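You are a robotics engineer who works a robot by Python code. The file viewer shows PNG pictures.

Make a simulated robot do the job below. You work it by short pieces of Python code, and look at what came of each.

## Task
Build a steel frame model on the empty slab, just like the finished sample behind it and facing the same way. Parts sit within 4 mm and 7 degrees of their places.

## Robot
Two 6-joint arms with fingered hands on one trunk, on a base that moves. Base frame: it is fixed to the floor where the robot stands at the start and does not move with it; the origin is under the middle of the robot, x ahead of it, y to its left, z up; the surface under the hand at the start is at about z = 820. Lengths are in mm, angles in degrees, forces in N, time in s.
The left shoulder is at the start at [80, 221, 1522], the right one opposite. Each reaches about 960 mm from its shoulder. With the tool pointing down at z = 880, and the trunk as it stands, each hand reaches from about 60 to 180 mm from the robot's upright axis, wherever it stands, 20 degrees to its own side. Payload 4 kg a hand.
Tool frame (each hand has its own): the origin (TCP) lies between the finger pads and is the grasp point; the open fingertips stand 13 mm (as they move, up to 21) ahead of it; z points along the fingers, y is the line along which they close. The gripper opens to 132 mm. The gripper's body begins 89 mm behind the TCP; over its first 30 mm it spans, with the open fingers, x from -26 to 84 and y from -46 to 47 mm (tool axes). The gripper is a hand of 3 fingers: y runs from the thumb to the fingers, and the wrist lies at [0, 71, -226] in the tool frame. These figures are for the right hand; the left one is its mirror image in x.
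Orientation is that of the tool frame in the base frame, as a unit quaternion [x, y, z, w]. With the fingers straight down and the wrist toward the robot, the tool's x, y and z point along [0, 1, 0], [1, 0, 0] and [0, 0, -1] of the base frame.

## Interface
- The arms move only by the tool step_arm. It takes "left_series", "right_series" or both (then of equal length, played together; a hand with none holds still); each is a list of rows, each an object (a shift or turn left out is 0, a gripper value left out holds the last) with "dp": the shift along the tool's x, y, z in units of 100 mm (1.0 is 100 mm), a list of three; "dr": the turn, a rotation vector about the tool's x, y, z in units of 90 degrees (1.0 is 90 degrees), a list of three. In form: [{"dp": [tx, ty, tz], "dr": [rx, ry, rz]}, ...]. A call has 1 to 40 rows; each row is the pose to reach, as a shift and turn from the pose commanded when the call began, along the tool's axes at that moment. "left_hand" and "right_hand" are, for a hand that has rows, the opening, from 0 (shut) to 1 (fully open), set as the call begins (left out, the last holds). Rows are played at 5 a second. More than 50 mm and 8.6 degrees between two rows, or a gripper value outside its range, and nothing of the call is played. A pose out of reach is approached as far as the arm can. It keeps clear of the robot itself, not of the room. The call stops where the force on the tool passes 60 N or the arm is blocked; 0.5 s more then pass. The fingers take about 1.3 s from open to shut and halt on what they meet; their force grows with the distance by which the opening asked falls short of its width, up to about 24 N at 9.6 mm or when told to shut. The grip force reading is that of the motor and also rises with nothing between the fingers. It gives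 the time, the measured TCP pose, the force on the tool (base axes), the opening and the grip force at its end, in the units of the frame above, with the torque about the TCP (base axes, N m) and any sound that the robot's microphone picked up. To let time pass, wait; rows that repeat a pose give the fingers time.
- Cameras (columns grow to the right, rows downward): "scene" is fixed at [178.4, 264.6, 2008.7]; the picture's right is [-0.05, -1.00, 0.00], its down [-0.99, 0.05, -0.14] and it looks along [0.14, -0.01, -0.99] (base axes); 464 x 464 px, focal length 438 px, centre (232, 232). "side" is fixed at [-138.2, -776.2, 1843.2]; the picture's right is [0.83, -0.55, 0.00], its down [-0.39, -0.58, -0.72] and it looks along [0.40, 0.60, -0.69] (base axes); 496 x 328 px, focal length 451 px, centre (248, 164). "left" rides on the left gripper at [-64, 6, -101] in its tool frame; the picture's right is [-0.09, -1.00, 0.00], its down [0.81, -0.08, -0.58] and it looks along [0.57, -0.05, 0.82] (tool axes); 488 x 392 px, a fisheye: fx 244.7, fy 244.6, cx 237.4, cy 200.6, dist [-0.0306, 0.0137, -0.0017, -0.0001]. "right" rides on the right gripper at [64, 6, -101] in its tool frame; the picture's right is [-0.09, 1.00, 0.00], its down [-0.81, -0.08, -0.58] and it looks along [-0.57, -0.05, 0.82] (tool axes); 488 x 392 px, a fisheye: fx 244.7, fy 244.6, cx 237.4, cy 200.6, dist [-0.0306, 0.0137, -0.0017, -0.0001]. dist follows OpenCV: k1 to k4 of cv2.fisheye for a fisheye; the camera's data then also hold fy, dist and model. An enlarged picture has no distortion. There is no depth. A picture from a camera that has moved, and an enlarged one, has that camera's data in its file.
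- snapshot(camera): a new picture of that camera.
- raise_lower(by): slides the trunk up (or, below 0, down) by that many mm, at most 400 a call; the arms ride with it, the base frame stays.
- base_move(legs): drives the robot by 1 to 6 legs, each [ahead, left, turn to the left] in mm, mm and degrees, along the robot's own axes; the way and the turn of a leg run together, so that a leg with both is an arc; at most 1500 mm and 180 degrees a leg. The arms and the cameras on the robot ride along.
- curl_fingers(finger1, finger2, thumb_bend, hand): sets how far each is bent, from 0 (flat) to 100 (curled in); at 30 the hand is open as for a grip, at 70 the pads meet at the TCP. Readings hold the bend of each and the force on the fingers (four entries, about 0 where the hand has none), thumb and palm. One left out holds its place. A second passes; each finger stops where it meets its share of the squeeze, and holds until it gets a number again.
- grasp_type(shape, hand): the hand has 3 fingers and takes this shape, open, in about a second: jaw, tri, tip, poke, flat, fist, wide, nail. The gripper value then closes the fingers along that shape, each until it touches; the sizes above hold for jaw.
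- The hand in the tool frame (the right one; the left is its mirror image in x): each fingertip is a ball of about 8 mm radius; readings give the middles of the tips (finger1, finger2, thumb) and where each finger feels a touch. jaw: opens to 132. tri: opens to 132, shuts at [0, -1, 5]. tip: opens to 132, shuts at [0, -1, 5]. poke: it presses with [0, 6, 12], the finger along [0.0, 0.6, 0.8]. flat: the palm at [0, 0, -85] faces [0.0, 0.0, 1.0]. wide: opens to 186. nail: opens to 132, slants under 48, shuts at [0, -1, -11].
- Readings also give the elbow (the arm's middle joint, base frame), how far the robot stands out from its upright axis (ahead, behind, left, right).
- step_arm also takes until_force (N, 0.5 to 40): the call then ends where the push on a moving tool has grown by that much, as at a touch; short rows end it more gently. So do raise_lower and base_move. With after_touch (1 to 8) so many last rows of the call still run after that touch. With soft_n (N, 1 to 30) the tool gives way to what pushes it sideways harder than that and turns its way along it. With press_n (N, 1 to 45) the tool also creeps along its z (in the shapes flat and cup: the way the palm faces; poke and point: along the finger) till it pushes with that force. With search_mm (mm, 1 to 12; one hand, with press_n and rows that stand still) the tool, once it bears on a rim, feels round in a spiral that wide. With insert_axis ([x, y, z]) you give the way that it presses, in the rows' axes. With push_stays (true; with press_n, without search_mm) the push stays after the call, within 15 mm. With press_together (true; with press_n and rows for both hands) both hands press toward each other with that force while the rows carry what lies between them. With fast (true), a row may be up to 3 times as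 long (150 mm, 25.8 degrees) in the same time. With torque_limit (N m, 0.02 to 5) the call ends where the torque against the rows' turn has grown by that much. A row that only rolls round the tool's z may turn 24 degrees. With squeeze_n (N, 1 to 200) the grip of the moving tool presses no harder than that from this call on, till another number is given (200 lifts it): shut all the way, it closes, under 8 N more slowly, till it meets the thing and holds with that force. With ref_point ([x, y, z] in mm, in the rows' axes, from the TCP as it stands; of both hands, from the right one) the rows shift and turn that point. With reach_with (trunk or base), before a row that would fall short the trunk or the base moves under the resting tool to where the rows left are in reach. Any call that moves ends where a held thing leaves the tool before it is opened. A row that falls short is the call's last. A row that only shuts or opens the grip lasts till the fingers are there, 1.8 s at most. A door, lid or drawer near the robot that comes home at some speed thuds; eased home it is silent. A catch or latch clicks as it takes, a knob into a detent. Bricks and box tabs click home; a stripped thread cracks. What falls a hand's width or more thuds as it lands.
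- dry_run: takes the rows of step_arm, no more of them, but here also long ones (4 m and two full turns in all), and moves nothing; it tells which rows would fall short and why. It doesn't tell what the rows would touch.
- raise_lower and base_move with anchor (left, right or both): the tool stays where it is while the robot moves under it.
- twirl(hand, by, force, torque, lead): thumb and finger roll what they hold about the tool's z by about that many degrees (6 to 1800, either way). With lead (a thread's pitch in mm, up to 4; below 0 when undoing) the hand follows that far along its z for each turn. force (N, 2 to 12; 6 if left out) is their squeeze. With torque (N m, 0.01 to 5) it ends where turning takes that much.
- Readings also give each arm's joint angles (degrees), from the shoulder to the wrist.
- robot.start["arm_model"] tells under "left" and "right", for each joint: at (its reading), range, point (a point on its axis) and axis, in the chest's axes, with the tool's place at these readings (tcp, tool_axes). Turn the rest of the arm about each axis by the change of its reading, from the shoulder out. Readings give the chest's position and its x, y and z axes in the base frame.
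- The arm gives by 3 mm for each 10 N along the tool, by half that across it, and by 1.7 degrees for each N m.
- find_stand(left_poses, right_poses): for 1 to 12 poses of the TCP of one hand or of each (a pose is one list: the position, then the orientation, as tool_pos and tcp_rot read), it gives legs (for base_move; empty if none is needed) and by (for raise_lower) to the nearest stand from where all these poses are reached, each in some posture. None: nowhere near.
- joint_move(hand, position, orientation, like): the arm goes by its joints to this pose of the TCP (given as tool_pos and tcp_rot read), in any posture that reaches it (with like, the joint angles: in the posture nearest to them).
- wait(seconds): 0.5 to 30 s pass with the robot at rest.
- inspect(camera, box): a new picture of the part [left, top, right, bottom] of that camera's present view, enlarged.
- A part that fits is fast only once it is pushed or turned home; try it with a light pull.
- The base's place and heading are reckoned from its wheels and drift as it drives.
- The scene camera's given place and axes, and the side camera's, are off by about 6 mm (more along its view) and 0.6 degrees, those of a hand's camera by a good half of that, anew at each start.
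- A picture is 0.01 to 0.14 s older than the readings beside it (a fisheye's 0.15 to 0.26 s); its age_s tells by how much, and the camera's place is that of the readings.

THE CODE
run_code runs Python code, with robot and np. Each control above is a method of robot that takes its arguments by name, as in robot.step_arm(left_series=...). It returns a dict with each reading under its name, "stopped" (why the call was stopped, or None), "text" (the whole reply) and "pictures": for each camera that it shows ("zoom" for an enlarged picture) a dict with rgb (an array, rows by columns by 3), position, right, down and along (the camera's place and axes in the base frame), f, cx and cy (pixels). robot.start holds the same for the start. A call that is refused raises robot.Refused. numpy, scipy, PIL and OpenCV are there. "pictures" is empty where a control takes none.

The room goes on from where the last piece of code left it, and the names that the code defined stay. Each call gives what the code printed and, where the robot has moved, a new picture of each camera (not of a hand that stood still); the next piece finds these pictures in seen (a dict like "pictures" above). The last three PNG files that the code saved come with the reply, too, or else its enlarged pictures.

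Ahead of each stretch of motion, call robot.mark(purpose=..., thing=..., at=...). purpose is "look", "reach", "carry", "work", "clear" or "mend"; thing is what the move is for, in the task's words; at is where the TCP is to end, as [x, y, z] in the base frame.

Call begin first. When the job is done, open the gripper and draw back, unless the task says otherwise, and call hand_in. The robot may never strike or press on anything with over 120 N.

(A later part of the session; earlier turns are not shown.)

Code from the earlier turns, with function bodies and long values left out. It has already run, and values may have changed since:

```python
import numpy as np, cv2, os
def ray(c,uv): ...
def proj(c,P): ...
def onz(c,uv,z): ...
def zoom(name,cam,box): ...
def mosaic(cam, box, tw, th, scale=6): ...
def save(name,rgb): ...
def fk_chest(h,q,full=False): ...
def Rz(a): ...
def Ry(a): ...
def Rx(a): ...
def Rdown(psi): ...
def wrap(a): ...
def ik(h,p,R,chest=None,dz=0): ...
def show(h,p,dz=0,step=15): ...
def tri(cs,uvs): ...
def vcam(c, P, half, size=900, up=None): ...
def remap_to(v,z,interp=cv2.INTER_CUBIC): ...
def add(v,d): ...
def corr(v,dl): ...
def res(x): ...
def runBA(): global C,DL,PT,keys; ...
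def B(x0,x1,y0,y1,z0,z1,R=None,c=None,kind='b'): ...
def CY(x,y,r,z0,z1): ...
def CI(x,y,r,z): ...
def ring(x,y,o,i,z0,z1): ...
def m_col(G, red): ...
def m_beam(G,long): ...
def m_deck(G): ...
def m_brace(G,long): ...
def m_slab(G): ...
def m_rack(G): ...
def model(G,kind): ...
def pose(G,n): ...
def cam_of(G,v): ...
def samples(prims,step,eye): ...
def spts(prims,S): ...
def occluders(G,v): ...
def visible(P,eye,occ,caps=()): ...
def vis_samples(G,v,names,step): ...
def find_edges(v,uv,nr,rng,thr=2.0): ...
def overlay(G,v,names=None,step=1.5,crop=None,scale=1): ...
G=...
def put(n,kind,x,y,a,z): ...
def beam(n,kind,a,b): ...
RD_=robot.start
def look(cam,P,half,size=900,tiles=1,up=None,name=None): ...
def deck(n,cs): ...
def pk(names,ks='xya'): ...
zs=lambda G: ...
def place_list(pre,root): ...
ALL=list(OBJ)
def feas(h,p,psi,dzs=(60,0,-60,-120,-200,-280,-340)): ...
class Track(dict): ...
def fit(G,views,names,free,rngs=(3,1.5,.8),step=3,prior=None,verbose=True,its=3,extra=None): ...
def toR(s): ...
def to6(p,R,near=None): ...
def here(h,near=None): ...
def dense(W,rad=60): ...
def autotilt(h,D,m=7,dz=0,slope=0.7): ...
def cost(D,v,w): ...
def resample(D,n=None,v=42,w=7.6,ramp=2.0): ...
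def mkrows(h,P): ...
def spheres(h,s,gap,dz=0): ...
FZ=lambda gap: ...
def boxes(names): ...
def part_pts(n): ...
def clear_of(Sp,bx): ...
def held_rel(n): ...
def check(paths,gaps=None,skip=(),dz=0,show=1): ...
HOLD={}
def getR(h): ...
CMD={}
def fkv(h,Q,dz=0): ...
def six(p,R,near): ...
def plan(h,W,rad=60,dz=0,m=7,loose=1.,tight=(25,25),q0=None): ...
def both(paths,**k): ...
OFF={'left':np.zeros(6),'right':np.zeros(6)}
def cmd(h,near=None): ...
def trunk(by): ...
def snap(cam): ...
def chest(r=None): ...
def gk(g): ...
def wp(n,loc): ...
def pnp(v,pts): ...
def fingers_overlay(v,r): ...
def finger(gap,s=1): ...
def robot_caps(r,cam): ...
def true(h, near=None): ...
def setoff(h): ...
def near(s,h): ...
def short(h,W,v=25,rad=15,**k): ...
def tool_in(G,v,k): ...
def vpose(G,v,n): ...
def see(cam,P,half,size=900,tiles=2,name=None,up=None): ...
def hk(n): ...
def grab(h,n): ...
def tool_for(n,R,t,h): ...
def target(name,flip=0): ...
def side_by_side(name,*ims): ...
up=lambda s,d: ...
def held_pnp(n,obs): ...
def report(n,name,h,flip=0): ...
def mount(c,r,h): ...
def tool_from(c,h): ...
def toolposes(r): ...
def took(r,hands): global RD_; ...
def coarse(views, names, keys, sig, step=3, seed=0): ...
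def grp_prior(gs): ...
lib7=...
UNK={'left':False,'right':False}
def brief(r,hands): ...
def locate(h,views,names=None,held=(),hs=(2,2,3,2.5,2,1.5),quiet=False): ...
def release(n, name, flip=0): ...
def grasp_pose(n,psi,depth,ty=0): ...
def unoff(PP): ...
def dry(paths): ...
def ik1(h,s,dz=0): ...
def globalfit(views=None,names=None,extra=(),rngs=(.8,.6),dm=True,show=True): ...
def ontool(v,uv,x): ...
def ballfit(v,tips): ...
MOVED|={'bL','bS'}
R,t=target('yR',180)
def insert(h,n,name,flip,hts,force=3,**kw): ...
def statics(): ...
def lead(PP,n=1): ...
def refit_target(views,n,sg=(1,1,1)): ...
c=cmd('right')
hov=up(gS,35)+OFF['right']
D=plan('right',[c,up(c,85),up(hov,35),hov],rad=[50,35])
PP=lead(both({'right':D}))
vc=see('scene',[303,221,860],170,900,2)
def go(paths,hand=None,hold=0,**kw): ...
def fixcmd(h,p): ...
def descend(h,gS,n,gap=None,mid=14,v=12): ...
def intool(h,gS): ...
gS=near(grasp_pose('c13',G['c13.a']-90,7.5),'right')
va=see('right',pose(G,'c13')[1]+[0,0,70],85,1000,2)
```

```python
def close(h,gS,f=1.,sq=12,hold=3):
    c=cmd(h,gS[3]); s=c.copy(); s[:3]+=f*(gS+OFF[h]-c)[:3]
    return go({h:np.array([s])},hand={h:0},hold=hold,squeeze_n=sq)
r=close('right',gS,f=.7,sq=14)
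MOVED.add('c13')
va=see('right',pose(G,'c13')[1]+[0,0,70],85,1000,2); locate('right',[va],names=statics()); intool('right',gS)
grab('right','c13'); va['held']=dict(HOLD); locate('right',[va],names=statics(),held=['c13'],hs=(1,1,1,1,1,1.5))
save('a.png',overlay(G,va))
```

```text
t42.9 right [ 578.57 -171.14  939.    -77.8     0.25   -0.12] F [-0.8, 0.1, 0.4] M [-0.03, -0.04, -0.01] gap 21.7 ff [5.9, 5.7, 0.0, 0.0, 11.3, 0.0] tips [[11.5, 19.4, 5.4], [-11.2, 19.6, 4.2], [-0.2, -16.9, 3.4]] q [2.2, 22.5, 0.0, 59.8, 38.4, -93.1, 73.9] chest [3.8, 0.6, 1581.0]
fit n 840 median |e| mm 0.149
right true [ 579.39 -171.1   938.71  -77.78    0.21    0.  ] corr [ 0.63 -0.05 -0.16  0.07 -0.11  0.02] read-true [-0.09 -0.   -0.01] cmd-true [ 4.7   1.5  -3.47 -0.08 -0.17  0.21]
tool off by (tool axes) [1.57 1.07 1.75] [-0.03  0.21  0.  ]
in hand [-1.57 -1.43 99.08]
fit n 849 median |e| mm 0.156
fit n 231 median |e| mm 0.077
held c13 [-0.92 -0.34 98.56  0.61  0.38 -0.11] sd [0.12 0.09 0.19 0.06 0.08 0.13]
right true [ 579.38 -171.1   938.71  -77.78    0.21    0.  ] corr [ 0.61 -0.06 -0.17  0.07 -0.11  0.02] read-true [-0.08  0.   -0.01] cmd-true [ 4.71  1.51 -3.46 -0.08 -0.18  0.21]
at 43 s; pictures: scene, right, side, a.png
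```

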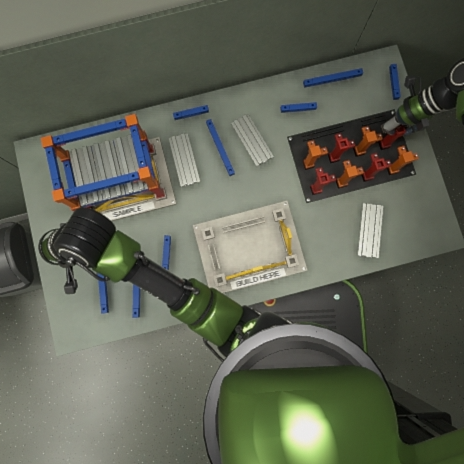

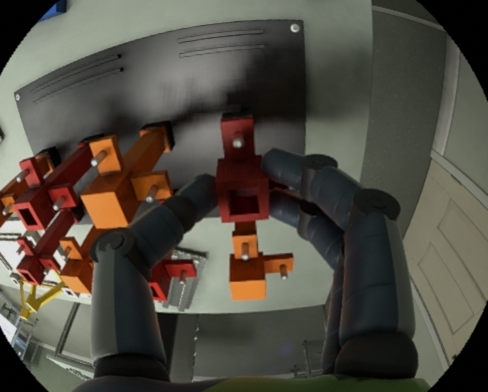

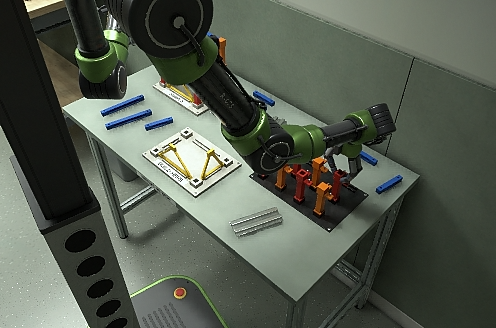

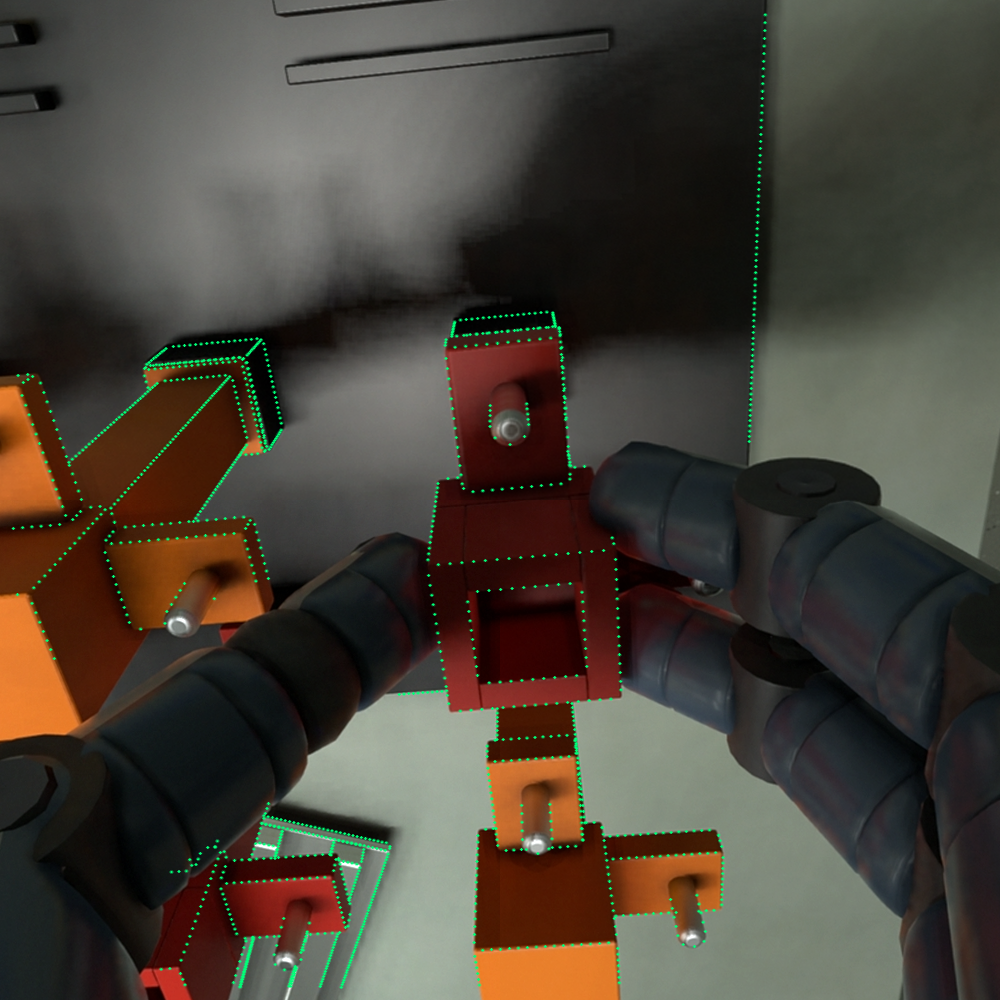

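```python
G['gl']=15
R,t=target('rFL'); sT=tool_for('c13',R,t,'right'); print(sT)
c=cmd('right'); hov=up(sT,24)+OFF['right']
W=[c,up(c,140),np.r_[330,170,1075,hov[3:]],up(hov,50),hov]
D=plan('right',W,rad=[45,90,40],tight=(100,25))
cl=cmd('left'); Dl=plan('left',[cl,[150,740,1110,-72,0,0]])
PP=both({'right':D,'left':Dl},ramp=3); check(unoff(PP),dict(right=22),show=2)
dry(PP)
```

```text
[220.32 307.02 946.22 -77.89   0.82  -0.38]
 0 | l [ 276  567 1111  -90    0    0] q[  55   -3  122  -22  -85 -149] m 23  145 s_oFL | r [ 579 -171  945  -78    0    0] q[  2  22  61  38 -94  75] m 21   16 c12 held   -7 rack | arms 302
 2 | l [ 267  579 1111  -88    0    0] q[  57   -2  121  -22  -85 -150] m 22  150 s_oFL | r [ 579 -171  999  -78    0    0] q[   2   21   72   39 -102   81] m 13   58 c12 held   32 c12 | arms 302
 4 | l [ 253  597 1111  -87    0    0] q[  60   -1  119  -21  -84 -151] m 21  158 s_oFL | r [ 569 -152 1072  -79    0    1] q[   0   19   87   42 -109   92] m  6  118 c12 held   30 c12 | arms 302
 6 | l [ 239  615 1111  -85    0    0] q[  63    1  118  -20  -84 -152] m 20  163 s_oFL | r [ 519  -90 1080  -79    0    0] q[  -8   13   97   42 -108  101] m  7  124 c02 held   27 c02 | arms 302
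 8 | l [ 226  633 1111  -83    0    0] q[  66    3  116  -20  -83 -152] m 20  171 s_oFL | r [ 470  -26 1079  -79    1   -1] q[ -17    8  103   40 -103  110] m 12  123 c01 held   22 c01 | arms 301
10 | l [ 212  651 1111  -81    0    0] q[  68    4  114  -19  -83 -153] m 19  180 s_oFL | r [ 422   39 1079  -80    1   -1] q[-29   6 107  37 -97 119] m 18  123 c00 held   28 c00 | arms 283
12 | l [ 198  668 1111  -79    0    0] q[  71    6  111  -19  -82 -153] m 19  190 s_oFL | r [ 374  104 1079  -81    2   -1] q[-40   5 107  33 -90 128] m 25  141 c00 held   48 p_yR | arms 212
14 | l [ 185  686 1111  -77    0    0] q[  73    8  109  -19  -81 -154] m 18  202 s_oFL | r [ 326  168 1071  -81    2   -1] q[-52   7 104  28 -84 137] m 31  132 p_yR held   41 p_yR | arms 143
16 | l [ 171  704 1111  -75    0    0] q[  75   10  106  -19  -81 -154] m 18  214 s_oFL | r [ 278  231 1053  -80    2   -1] q[-62  10  96  23 -77 143] m 29  115 p_yF held   31 p_yF | arms 81
18 | l [ 157  722 1111  -73    0    0] q[  77   13  103  -19  -80 -153] m 19  227 s_oFL | r [ 234  291 1024  -78    1    0] q[-69  15  85  22 -67 146] m 26   96 p_yF held   43 p_yF | arms 38
20 | l [ 148  734 1111  -72    0    0] q[  79   14  101  -19  -79 -153] m 19  237 s_oFL | r [220 307 977 -78   1   0] q[-71  17  75  23 -59 143] m 29   72 p_yF held   16 slab | arms 37
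21 | l [ 147  736 1111  -72    0    0] q[  79   14  101  -19  -79 -153] m 19  238 s_oFL | r [220 307 970 -78   1   0] q[-71  17  74  23 -58 143] m 29   67 p_yF held    9 slab | arms 40
{'left m': (18.4, 15), 'left': (144.7, 's_oFL', 0), 'right m': (6.2, 4), 'right': (15.9, 'c12', 0), 'arms': (32, 19)}
['every row is in reach']
at 43 s; pictures: scene, side
```

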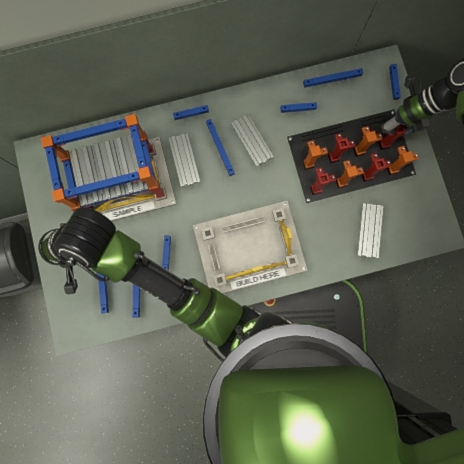

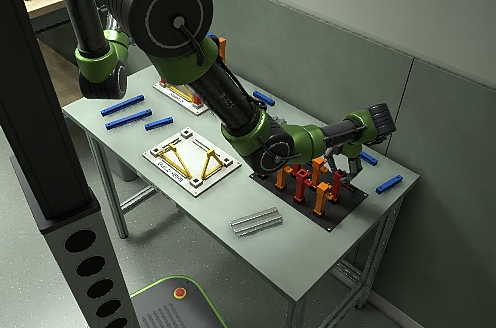

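```python
def withlift(h,W,slow=(2.5,7,13,20),other=None,**k):
    c=cmd(h); pre=np.array([up(c,d) for d in slow]); D=plan(h,[pre[-1]]+W,**k)
    P=np.r_[pre,resample(D,ramp=2)]; PP={h:P}
    for o,Do in (other or {}).items():
        n=max(len(P),len(resample(Do))); PP[o]=resample(Do,n)
        if n>len(P): PP[h]=np.r_[pre,resample(D,n-len(pre),ramp=2)]
    return PP
Dl=plan('left',[cl,[130,790,1110,-70,0,0]])
PP=withlift('right',W[1:],other={'left':Dl},rad=[45,90,40],tight=(80,25)); check(unoff(PP),dict(right=22),show=0)
assert dry(PP)
robot.mark(purpose='carry',thing='red column',at=list(sT[:3]))
r=go(PP,hold=2)
va=see('right',t+[0,0,50],120,1200,3); vb=see('side',t+[0,0,50],90,900,1); vc=see('scene',t+[0,0,50],90,900,1); vd=see('left',t+[0,0,50],90,900,1)
locate('right',[va],names=['slab'],held=['c13']); report('c13','rFL','right')
save('a.png',overlay(G,va)); side_by_side('b.png',*[overlay(G,v,['slab','c13'])[:,150:750] for v in(vb,vc,vd)])
```

```text
{'left m': (17.7, 14), 'left': (144.9, 's_oFL', 0), 'right m': (6.1, 7), 'right': (13.0, 'c12', 0), 'arms': (59, 21)}
['every row is in reach']
t49.0 right [220.56 309.07 970.3  -78.08   0.79  -0.33] F [-0.3, -0.1, -1.4] M [-0.02, 0.0, 0.01] gap 21.4 ff [6.1, 5.4, 0.1, 0.0, 11.6, 0.0] tips [[11.7, 17.6, 4.5], [-11.6, 18.6, 4.4], [0.0, -18.2, 2.6]] q [-71.4, 16.4, 0.0, 74.1, 22.7, -57.4, 142.9] chest [0.7, 4.6, 1579.9]
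t49.0 left [ 126.47  789.48 1112.15  -69.81    0.08    0.14] F [0.7, -0.5, 0.1] M [0.01, 0.01, 0.01] gap 29.6 ff [0.0, 0.0, 0.0, 0.1, 0.0, 0.1] tips [[-12.1, 22.4, 5.9], [12.1, 22.1, 5.6], [0.1, -24.5, 3.7]] q [82.0, 21.4, 0.0, 90.8, -18.1, -76.3, -153.3] chest [0.7, 4.6, 1579.9]
fit n 628 median |e| mm 0.049
fit n 210 median |e| mm 0.056
held c13 [-1.95 -0.74 98.64  0.61 -0.43  0.14] sd [0.42 0.08 0.18 0.05 0.26 0.12]
right true [220.76 307.26 970.17 -78.04   0.75  -0.3 ] corr [ 0.16 -1.83 -0.1   0.04 -0.02  0.04] read-true [-1.26  0.24 -1.17] cmd-true [ 4.27  1.27 -3.41  0.07 -0.11  0.13]
part vs place: shift [-0.42  0.66 23.87] turn [ 0.07  0.73 -0.39]
at 49 s; pictures: scene, right, left, side, a.png, b.png
```

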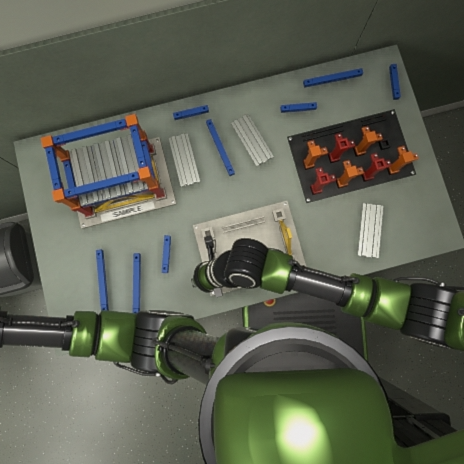

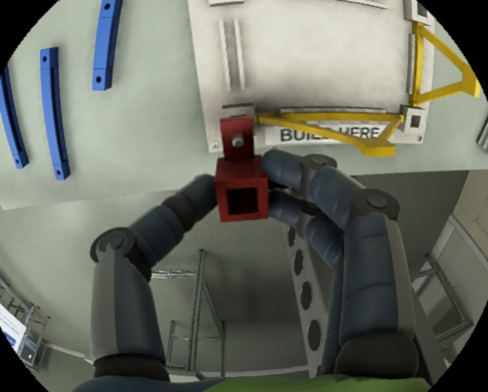

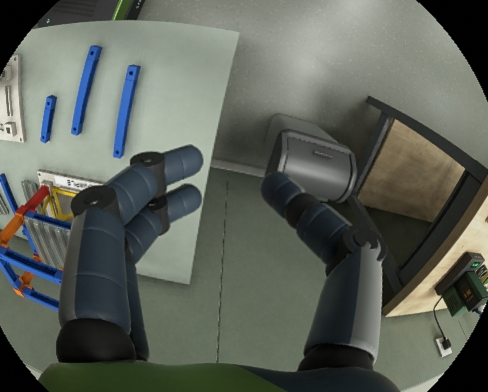

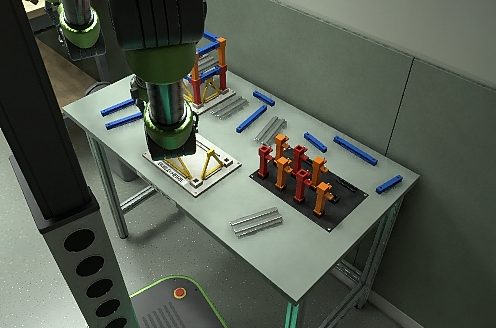

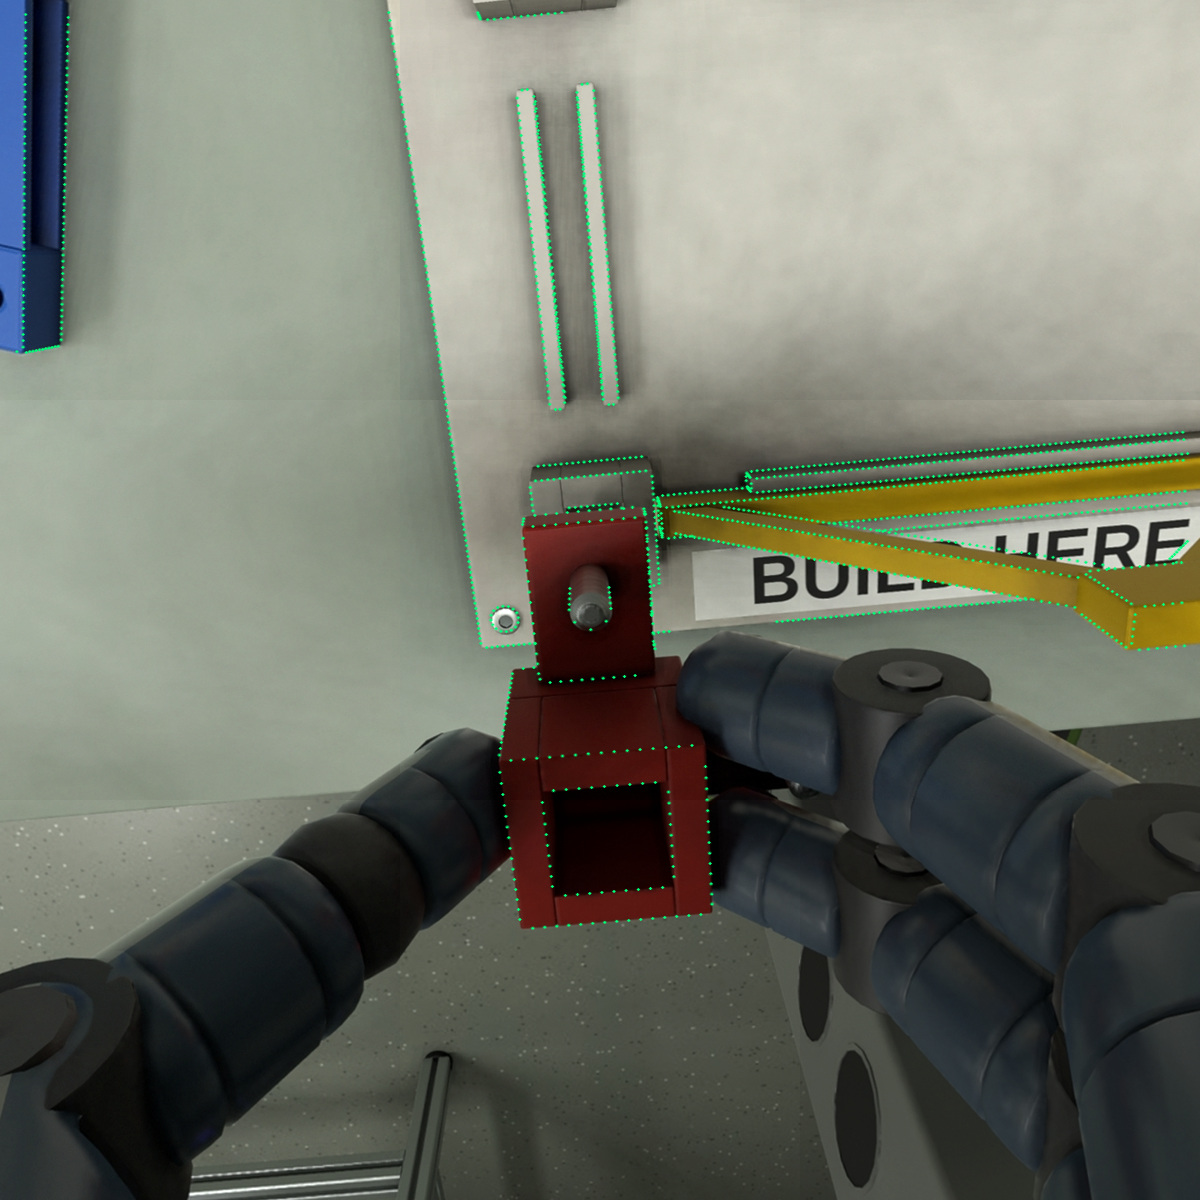

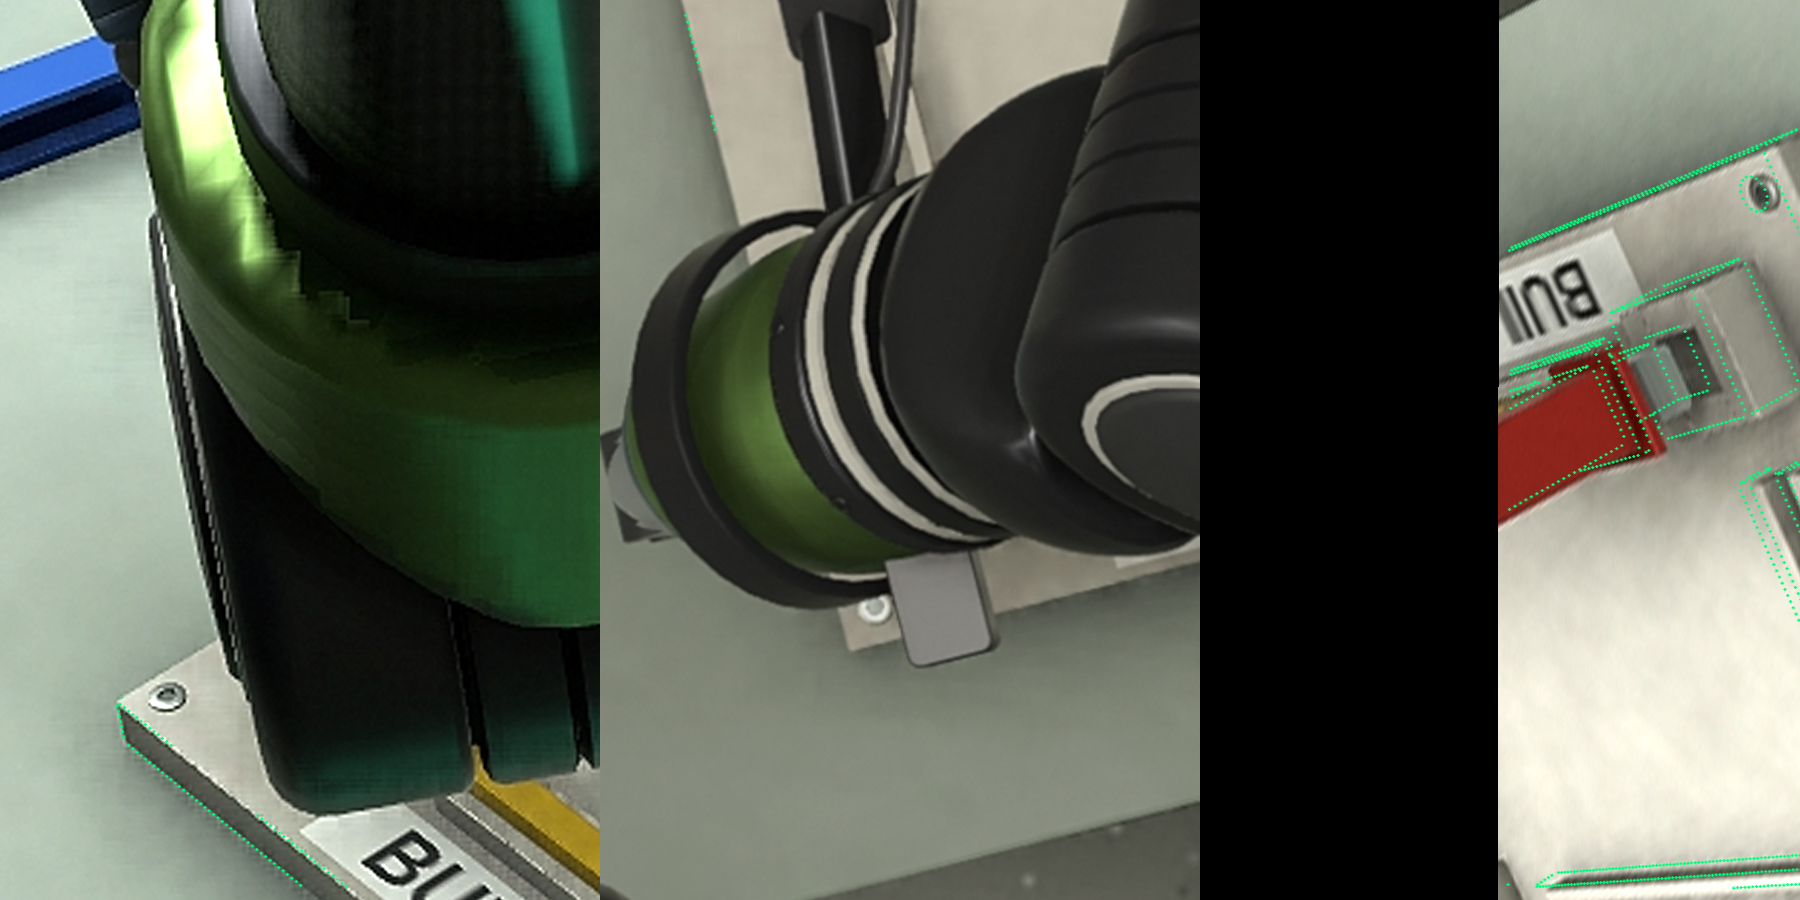

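```python
vd=see('left',t+[20,40,15],75,900,2); vd2=see('left',[260,480,830],150,900,2)
locate('left',[vd,vd2],names=['slab','L1','L2','S1'])
fit(G,[va,vd],['c13'],hk('c13')+['gw','gl'],rngs=(1.5,1,.6),step=1.5); print([round(G[k],2) for k in hk('c13')+['gw','gl']])
report('c13','rFL','right')
vz=see('left',t+[0,0,12],30,900,1)
side_by_side('a.png',overlay(G,vd,['slab','c13']),vz['rgb'])
```

```text
fit n 2238 median |e| mm 0.155
left true [ 127.33  787.58 1111.48  -69.93    0.24   -0.02] corr [ 0.97 -1.41 -0.47 -0.2   0.1  -0.12] read-true [-0.63  1.02  0.32] cmd-true [ 2.67  2.42 -1.48 -0.07 -0.24  0.02]
fit n 381 median |e| mm 0.082
[np.float64(-1.72), np.float64(-0.75), np.float64(98.96), np.float64(0.61), np.float64(-0.18), np.float64(0.15), np.float64(6.99), np.float64(14.69)]
part vs place: shift [-0.19  0.67 23.54] turn [ 0.06  0.48 -0.41]
at 49 s; pictures: a.png
```

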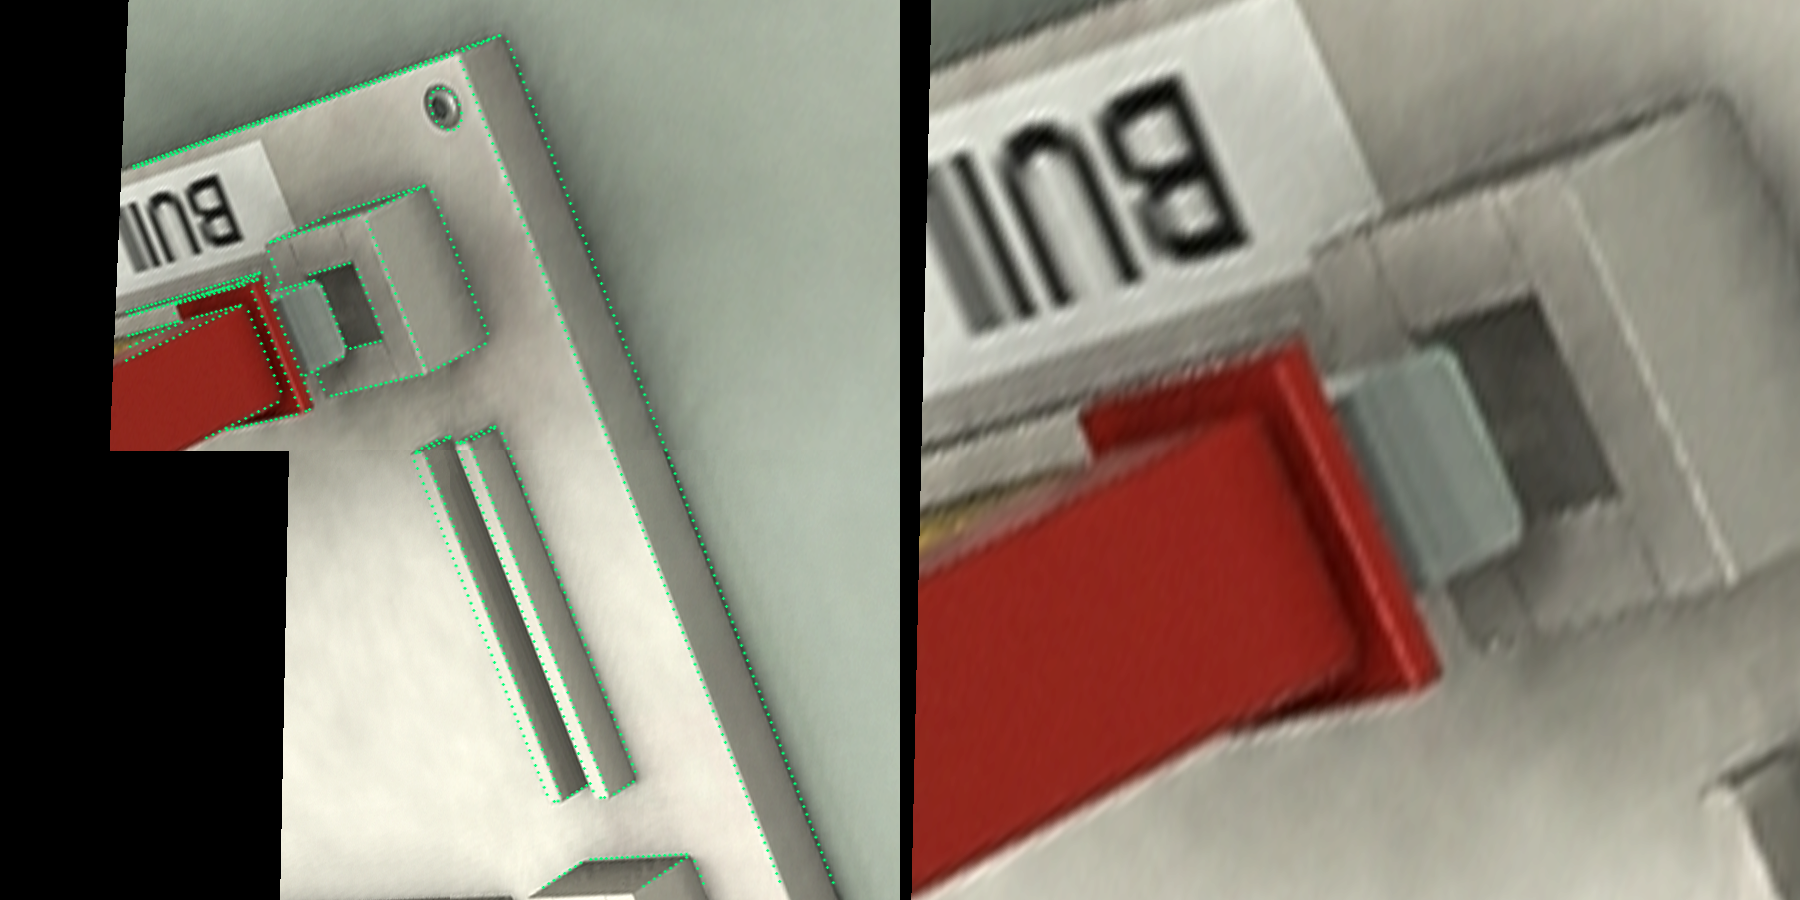

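```python
G['gw']=7; G['gl']=15
r=robot.wait(seconds=1.0); took(r,['right'])
va=see('right',t+[0,0,50],120,1200,3)
locate('right',[va],names=['slab'],held=['c13'],hs=None); report('c13','rFL','right')
```

```text
fit n 623 median |e| mm 0.050
fit n 209 median |e| mm 0.048
held c13 [-1.98 -0.75 98.62  0.62 -0.46  0.13] sd [0.42 0.08 0.17 0.05 0.26 0.12]
right true [220.77 307.24 970.26 -78.03   0.76  -0.3 ] corr [ 0.16 -1.95 -0.    0.04 -0.02  0.05] read-true [-1.27  0.36 -1.26] cmd-true [ 4.26  1.3  -3.49  0.06 -0.11  0.13]
part vs place: shift [-0.43  0.63 23.98] turn [ 0.07  0.76 -0.38]
at 50 s; pictures: scene, side, 447_zoom.png, 448_zoom.png, 449_zoom.png
```

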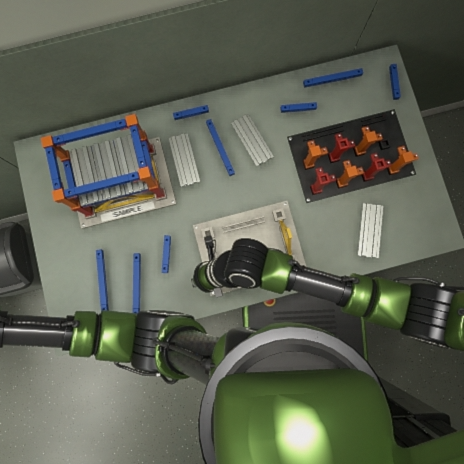

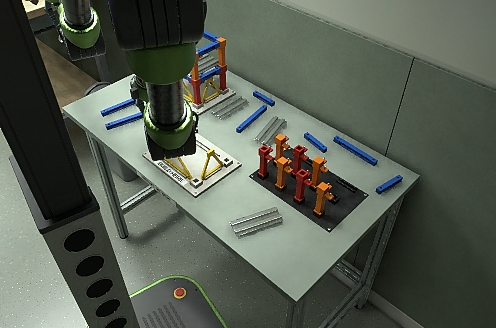

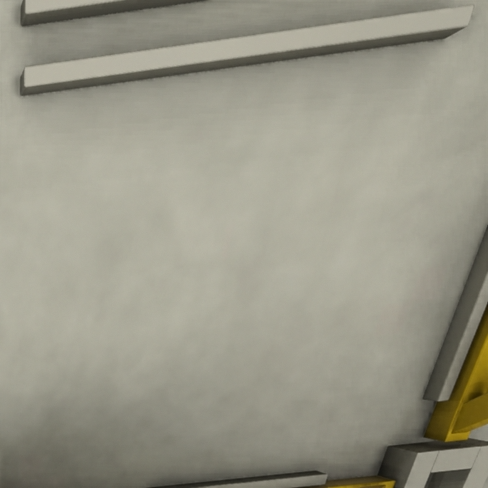

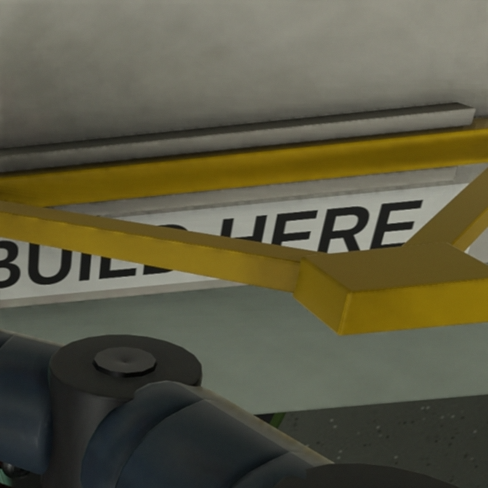

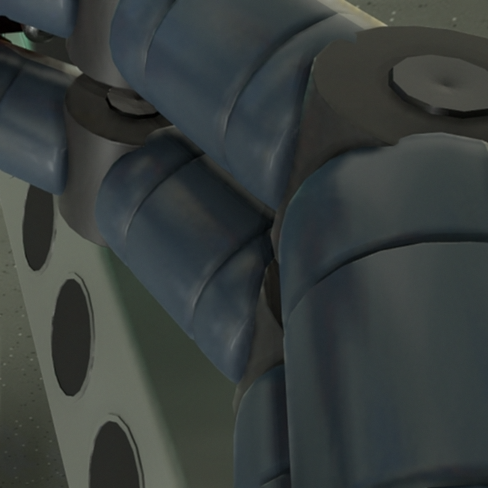

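```python
fit(G,[va,vd],['c13'],hk('c13'),rngs=(1,.6),step=1.5); report('c13','rFL','right')
r=insert('right','c13','rFL',0,(20,17.5,16,14,11,7,3,0,-3),force=4)
va=see('right',t+[0,0,50],120,1200,2)
locate('right',[va],names=['slab'],held=['c13']); report('c13','rFL','right')
vz=see('left',t+[0,0,12],40,700,1)
side_by_side('a.png',overlay(G,va)[300:1000,300:1000],vz['rgb'])
```

```text
fit n 383 median |e| mm 0.088
part vs place: shift [-0.19  0.63 23.67] turn [ 0.06  0.51 -0.39]
t52.7 right [220.28 307.84 946.39 -77.61   1.06   0.1 ] F [0.9, -0.3, 0.5] M [-0.08, 0.01, 0.02] gap 21.4 ff [6.4, 5.9, 0.0, 0.0, 11.7, 0.0] tips [[11.7, 17.6, 4.5], [-11.8, 18.4, 3.5], [0.0, -18.2, 2.6]] q [-71.8, 17.0, 0.0, 69.3, 23.4, -53.6, 140.7] chest [0.8, 4.7, 1579.9]
  >> stopped in row 9 (right hand): the force on the tool changed by as much as was asked; the commanded pose now lies on the row's line, as far along as the tool got []
fit n 584 median |e| mm 0.099
fit n 216 median |e| mm 0.075
held c13 [-1.62 -0.5  98.65  0.41 -0.16  0.53] sd [0.46 0.09 0.18 0.06 0.29 0.13]
right true [219.81 307.54 946.66 -77.55   1.     0.12] corr [-0.49 -0.34  0.28  0.06 -0.    0.07] read-true [ 0.09  0.46 -0.16] cmd-true [ 4.66  0.34 -3.48 -0.04 -0.3   0.22]
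part vs place: shift [-0.24  0.45  0.34] turn [-0.38  0.04 -0.29]
at 53 s; pictures: scene, right, side, a.png
```

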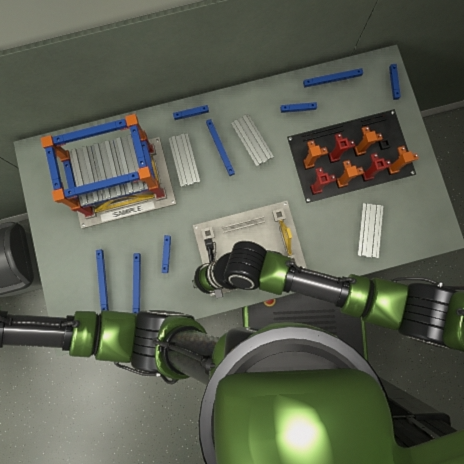

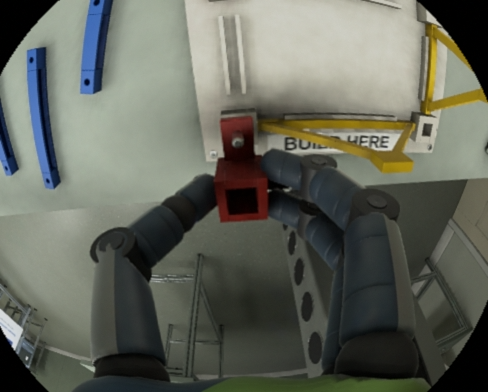

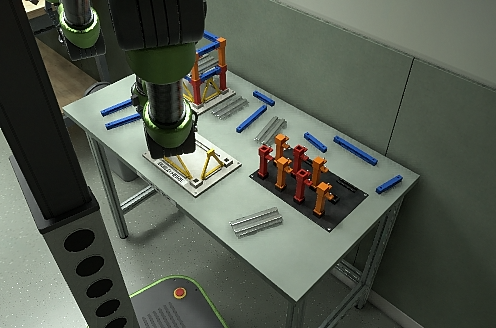

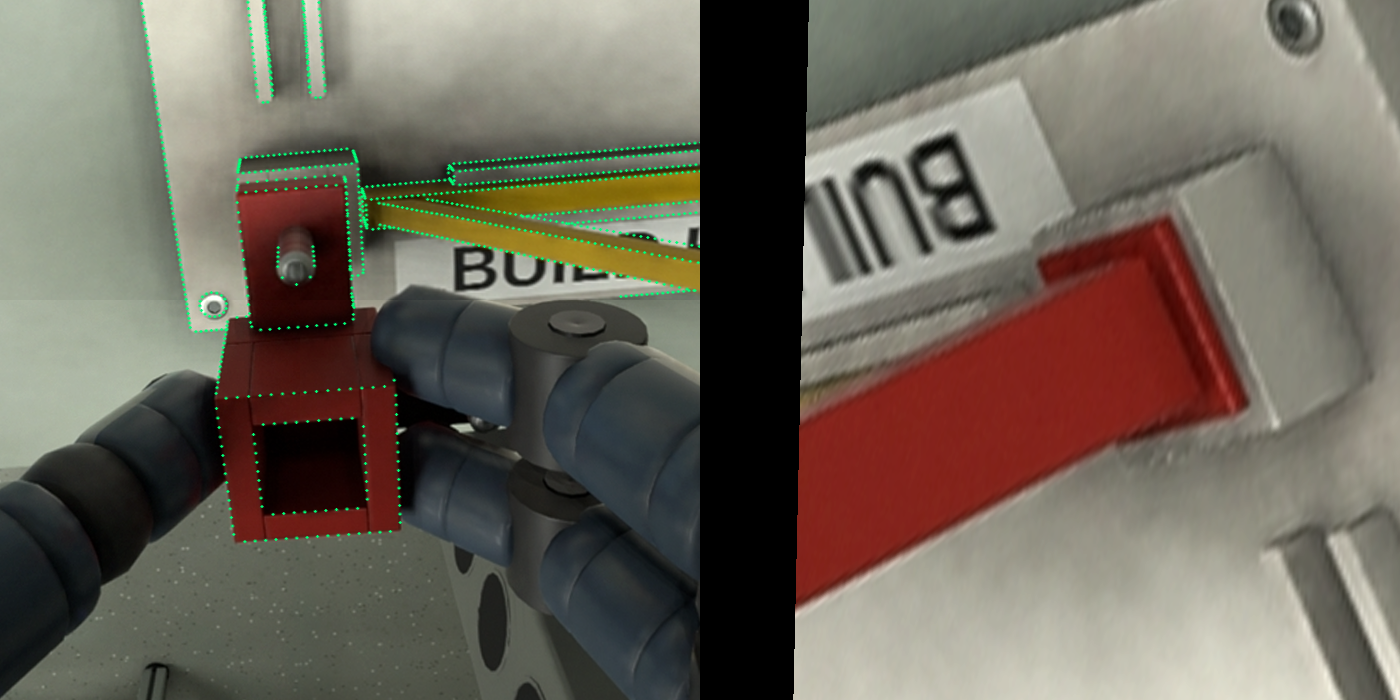

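```python
release('c13','rFL')
def reach(h,n,psi,depth,gap,thing,via=(),hover=35,ty=0,rise=60,rad=None,other=None,show=0,dz=0,run=True,hands=None,**k):
    gS=near(grasp_pose(n,psi,depth,ty),h); gS[3]=psi; c=cmd(h,k.pop('c3',psi)); hov=up(gS,hover)+OFF[h]
    W=[c]+([up(c,rise)] if rise else [])+[np.r_[w,np.zeros(6-len(w))] for w in via]+[up(hov,30),hov]
    D=plan(h,W,rad=rad or [45]*(len(W)-3)+[30],**k); PP=lead(both({h:D,**(other or {})})); check(unoff(PP),{h:gap},show=show)
    ok=dry(PP)
    if ok and run:
        robot.mark(purpose='reach',thing=thing,at=[float(x) for x in gS[:3]]); go(PP,hand={h:gap/132,**(hands or {})},hold=min(2,40-len(PP[h])))
    return gS,PP
def descend(h,gS,n,gap=None,mid=14,v=12):
    P=short(h,[up(gS,mid),gS],v=v,rad=8,ramp=1.5); check({h:P-OFF[h]},{h:gap or RD_[h+'_finger_gap']},skip=[n],show=0)
    return go({h:P},hand={h:gap/132} if gap else None,hold=2)
gS,PP=reach('right','c00',G['c00.a']-90,8,35,'red column')
va=see('right',pose(G,'c00')[1]+[0,0,60],100,1000,2); locate('right',[va],names=statics()); refit_target([va],'c00')
gS=near(grasp_pose('c00',G['c00.a']-90,8),'right'); intool('right',up(gS,35))
vc=see('scene',[303,221,860],170,900,2)
side_by_side('a.png',overlay(G,va),overlay(G,vc,['slab','p_yF','p_yR','p_rFL']))
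```

```text
{'right m': (27.2, 11), 'right': (0.0, 'p_rFL', 0), 'arms': (74, 2)}
['every row is in reach']
t56.9 right [455.6   29.87 975.88 -77.64   0.09  -0.08] F [-0.4, 0.6, -1.1] M [0.03, -0.01, -0.02] gap 34.9 ff [0.0, 0.1, 0.0, 0.0, 0.0, 0.0] tips [[11.5, 24.5, 5.0], [-11.6, 24.9, 5.0], [0.3, -26.0, 3.4]] q [-24.7, 7.3, 0.0, 86.9, 39.2, -85.3, 102.0] chest [2.4, 2.5, 1581.2]
fit n 1334 median |e| mm 0.116
right true [456.16  29.77 975.81 -77.59  -0.09  -0.11] corr [ 0.69 -0.35 -0.13  0.17  0.07  0.05] read-true [ 0.04 -0.67 -0.61] cmd-true [ 5.98  0.92 -4.32 -0.2  -0.21  0.34]
c00 moved in my model by [ 0.01  0.02 -0.  ]
tool off by (tool axes) [-1.42  0.3  -0.85] [ 0.17 -0.09 -0.11]
at 57 s; pictures: scene, right, side, a.png
```

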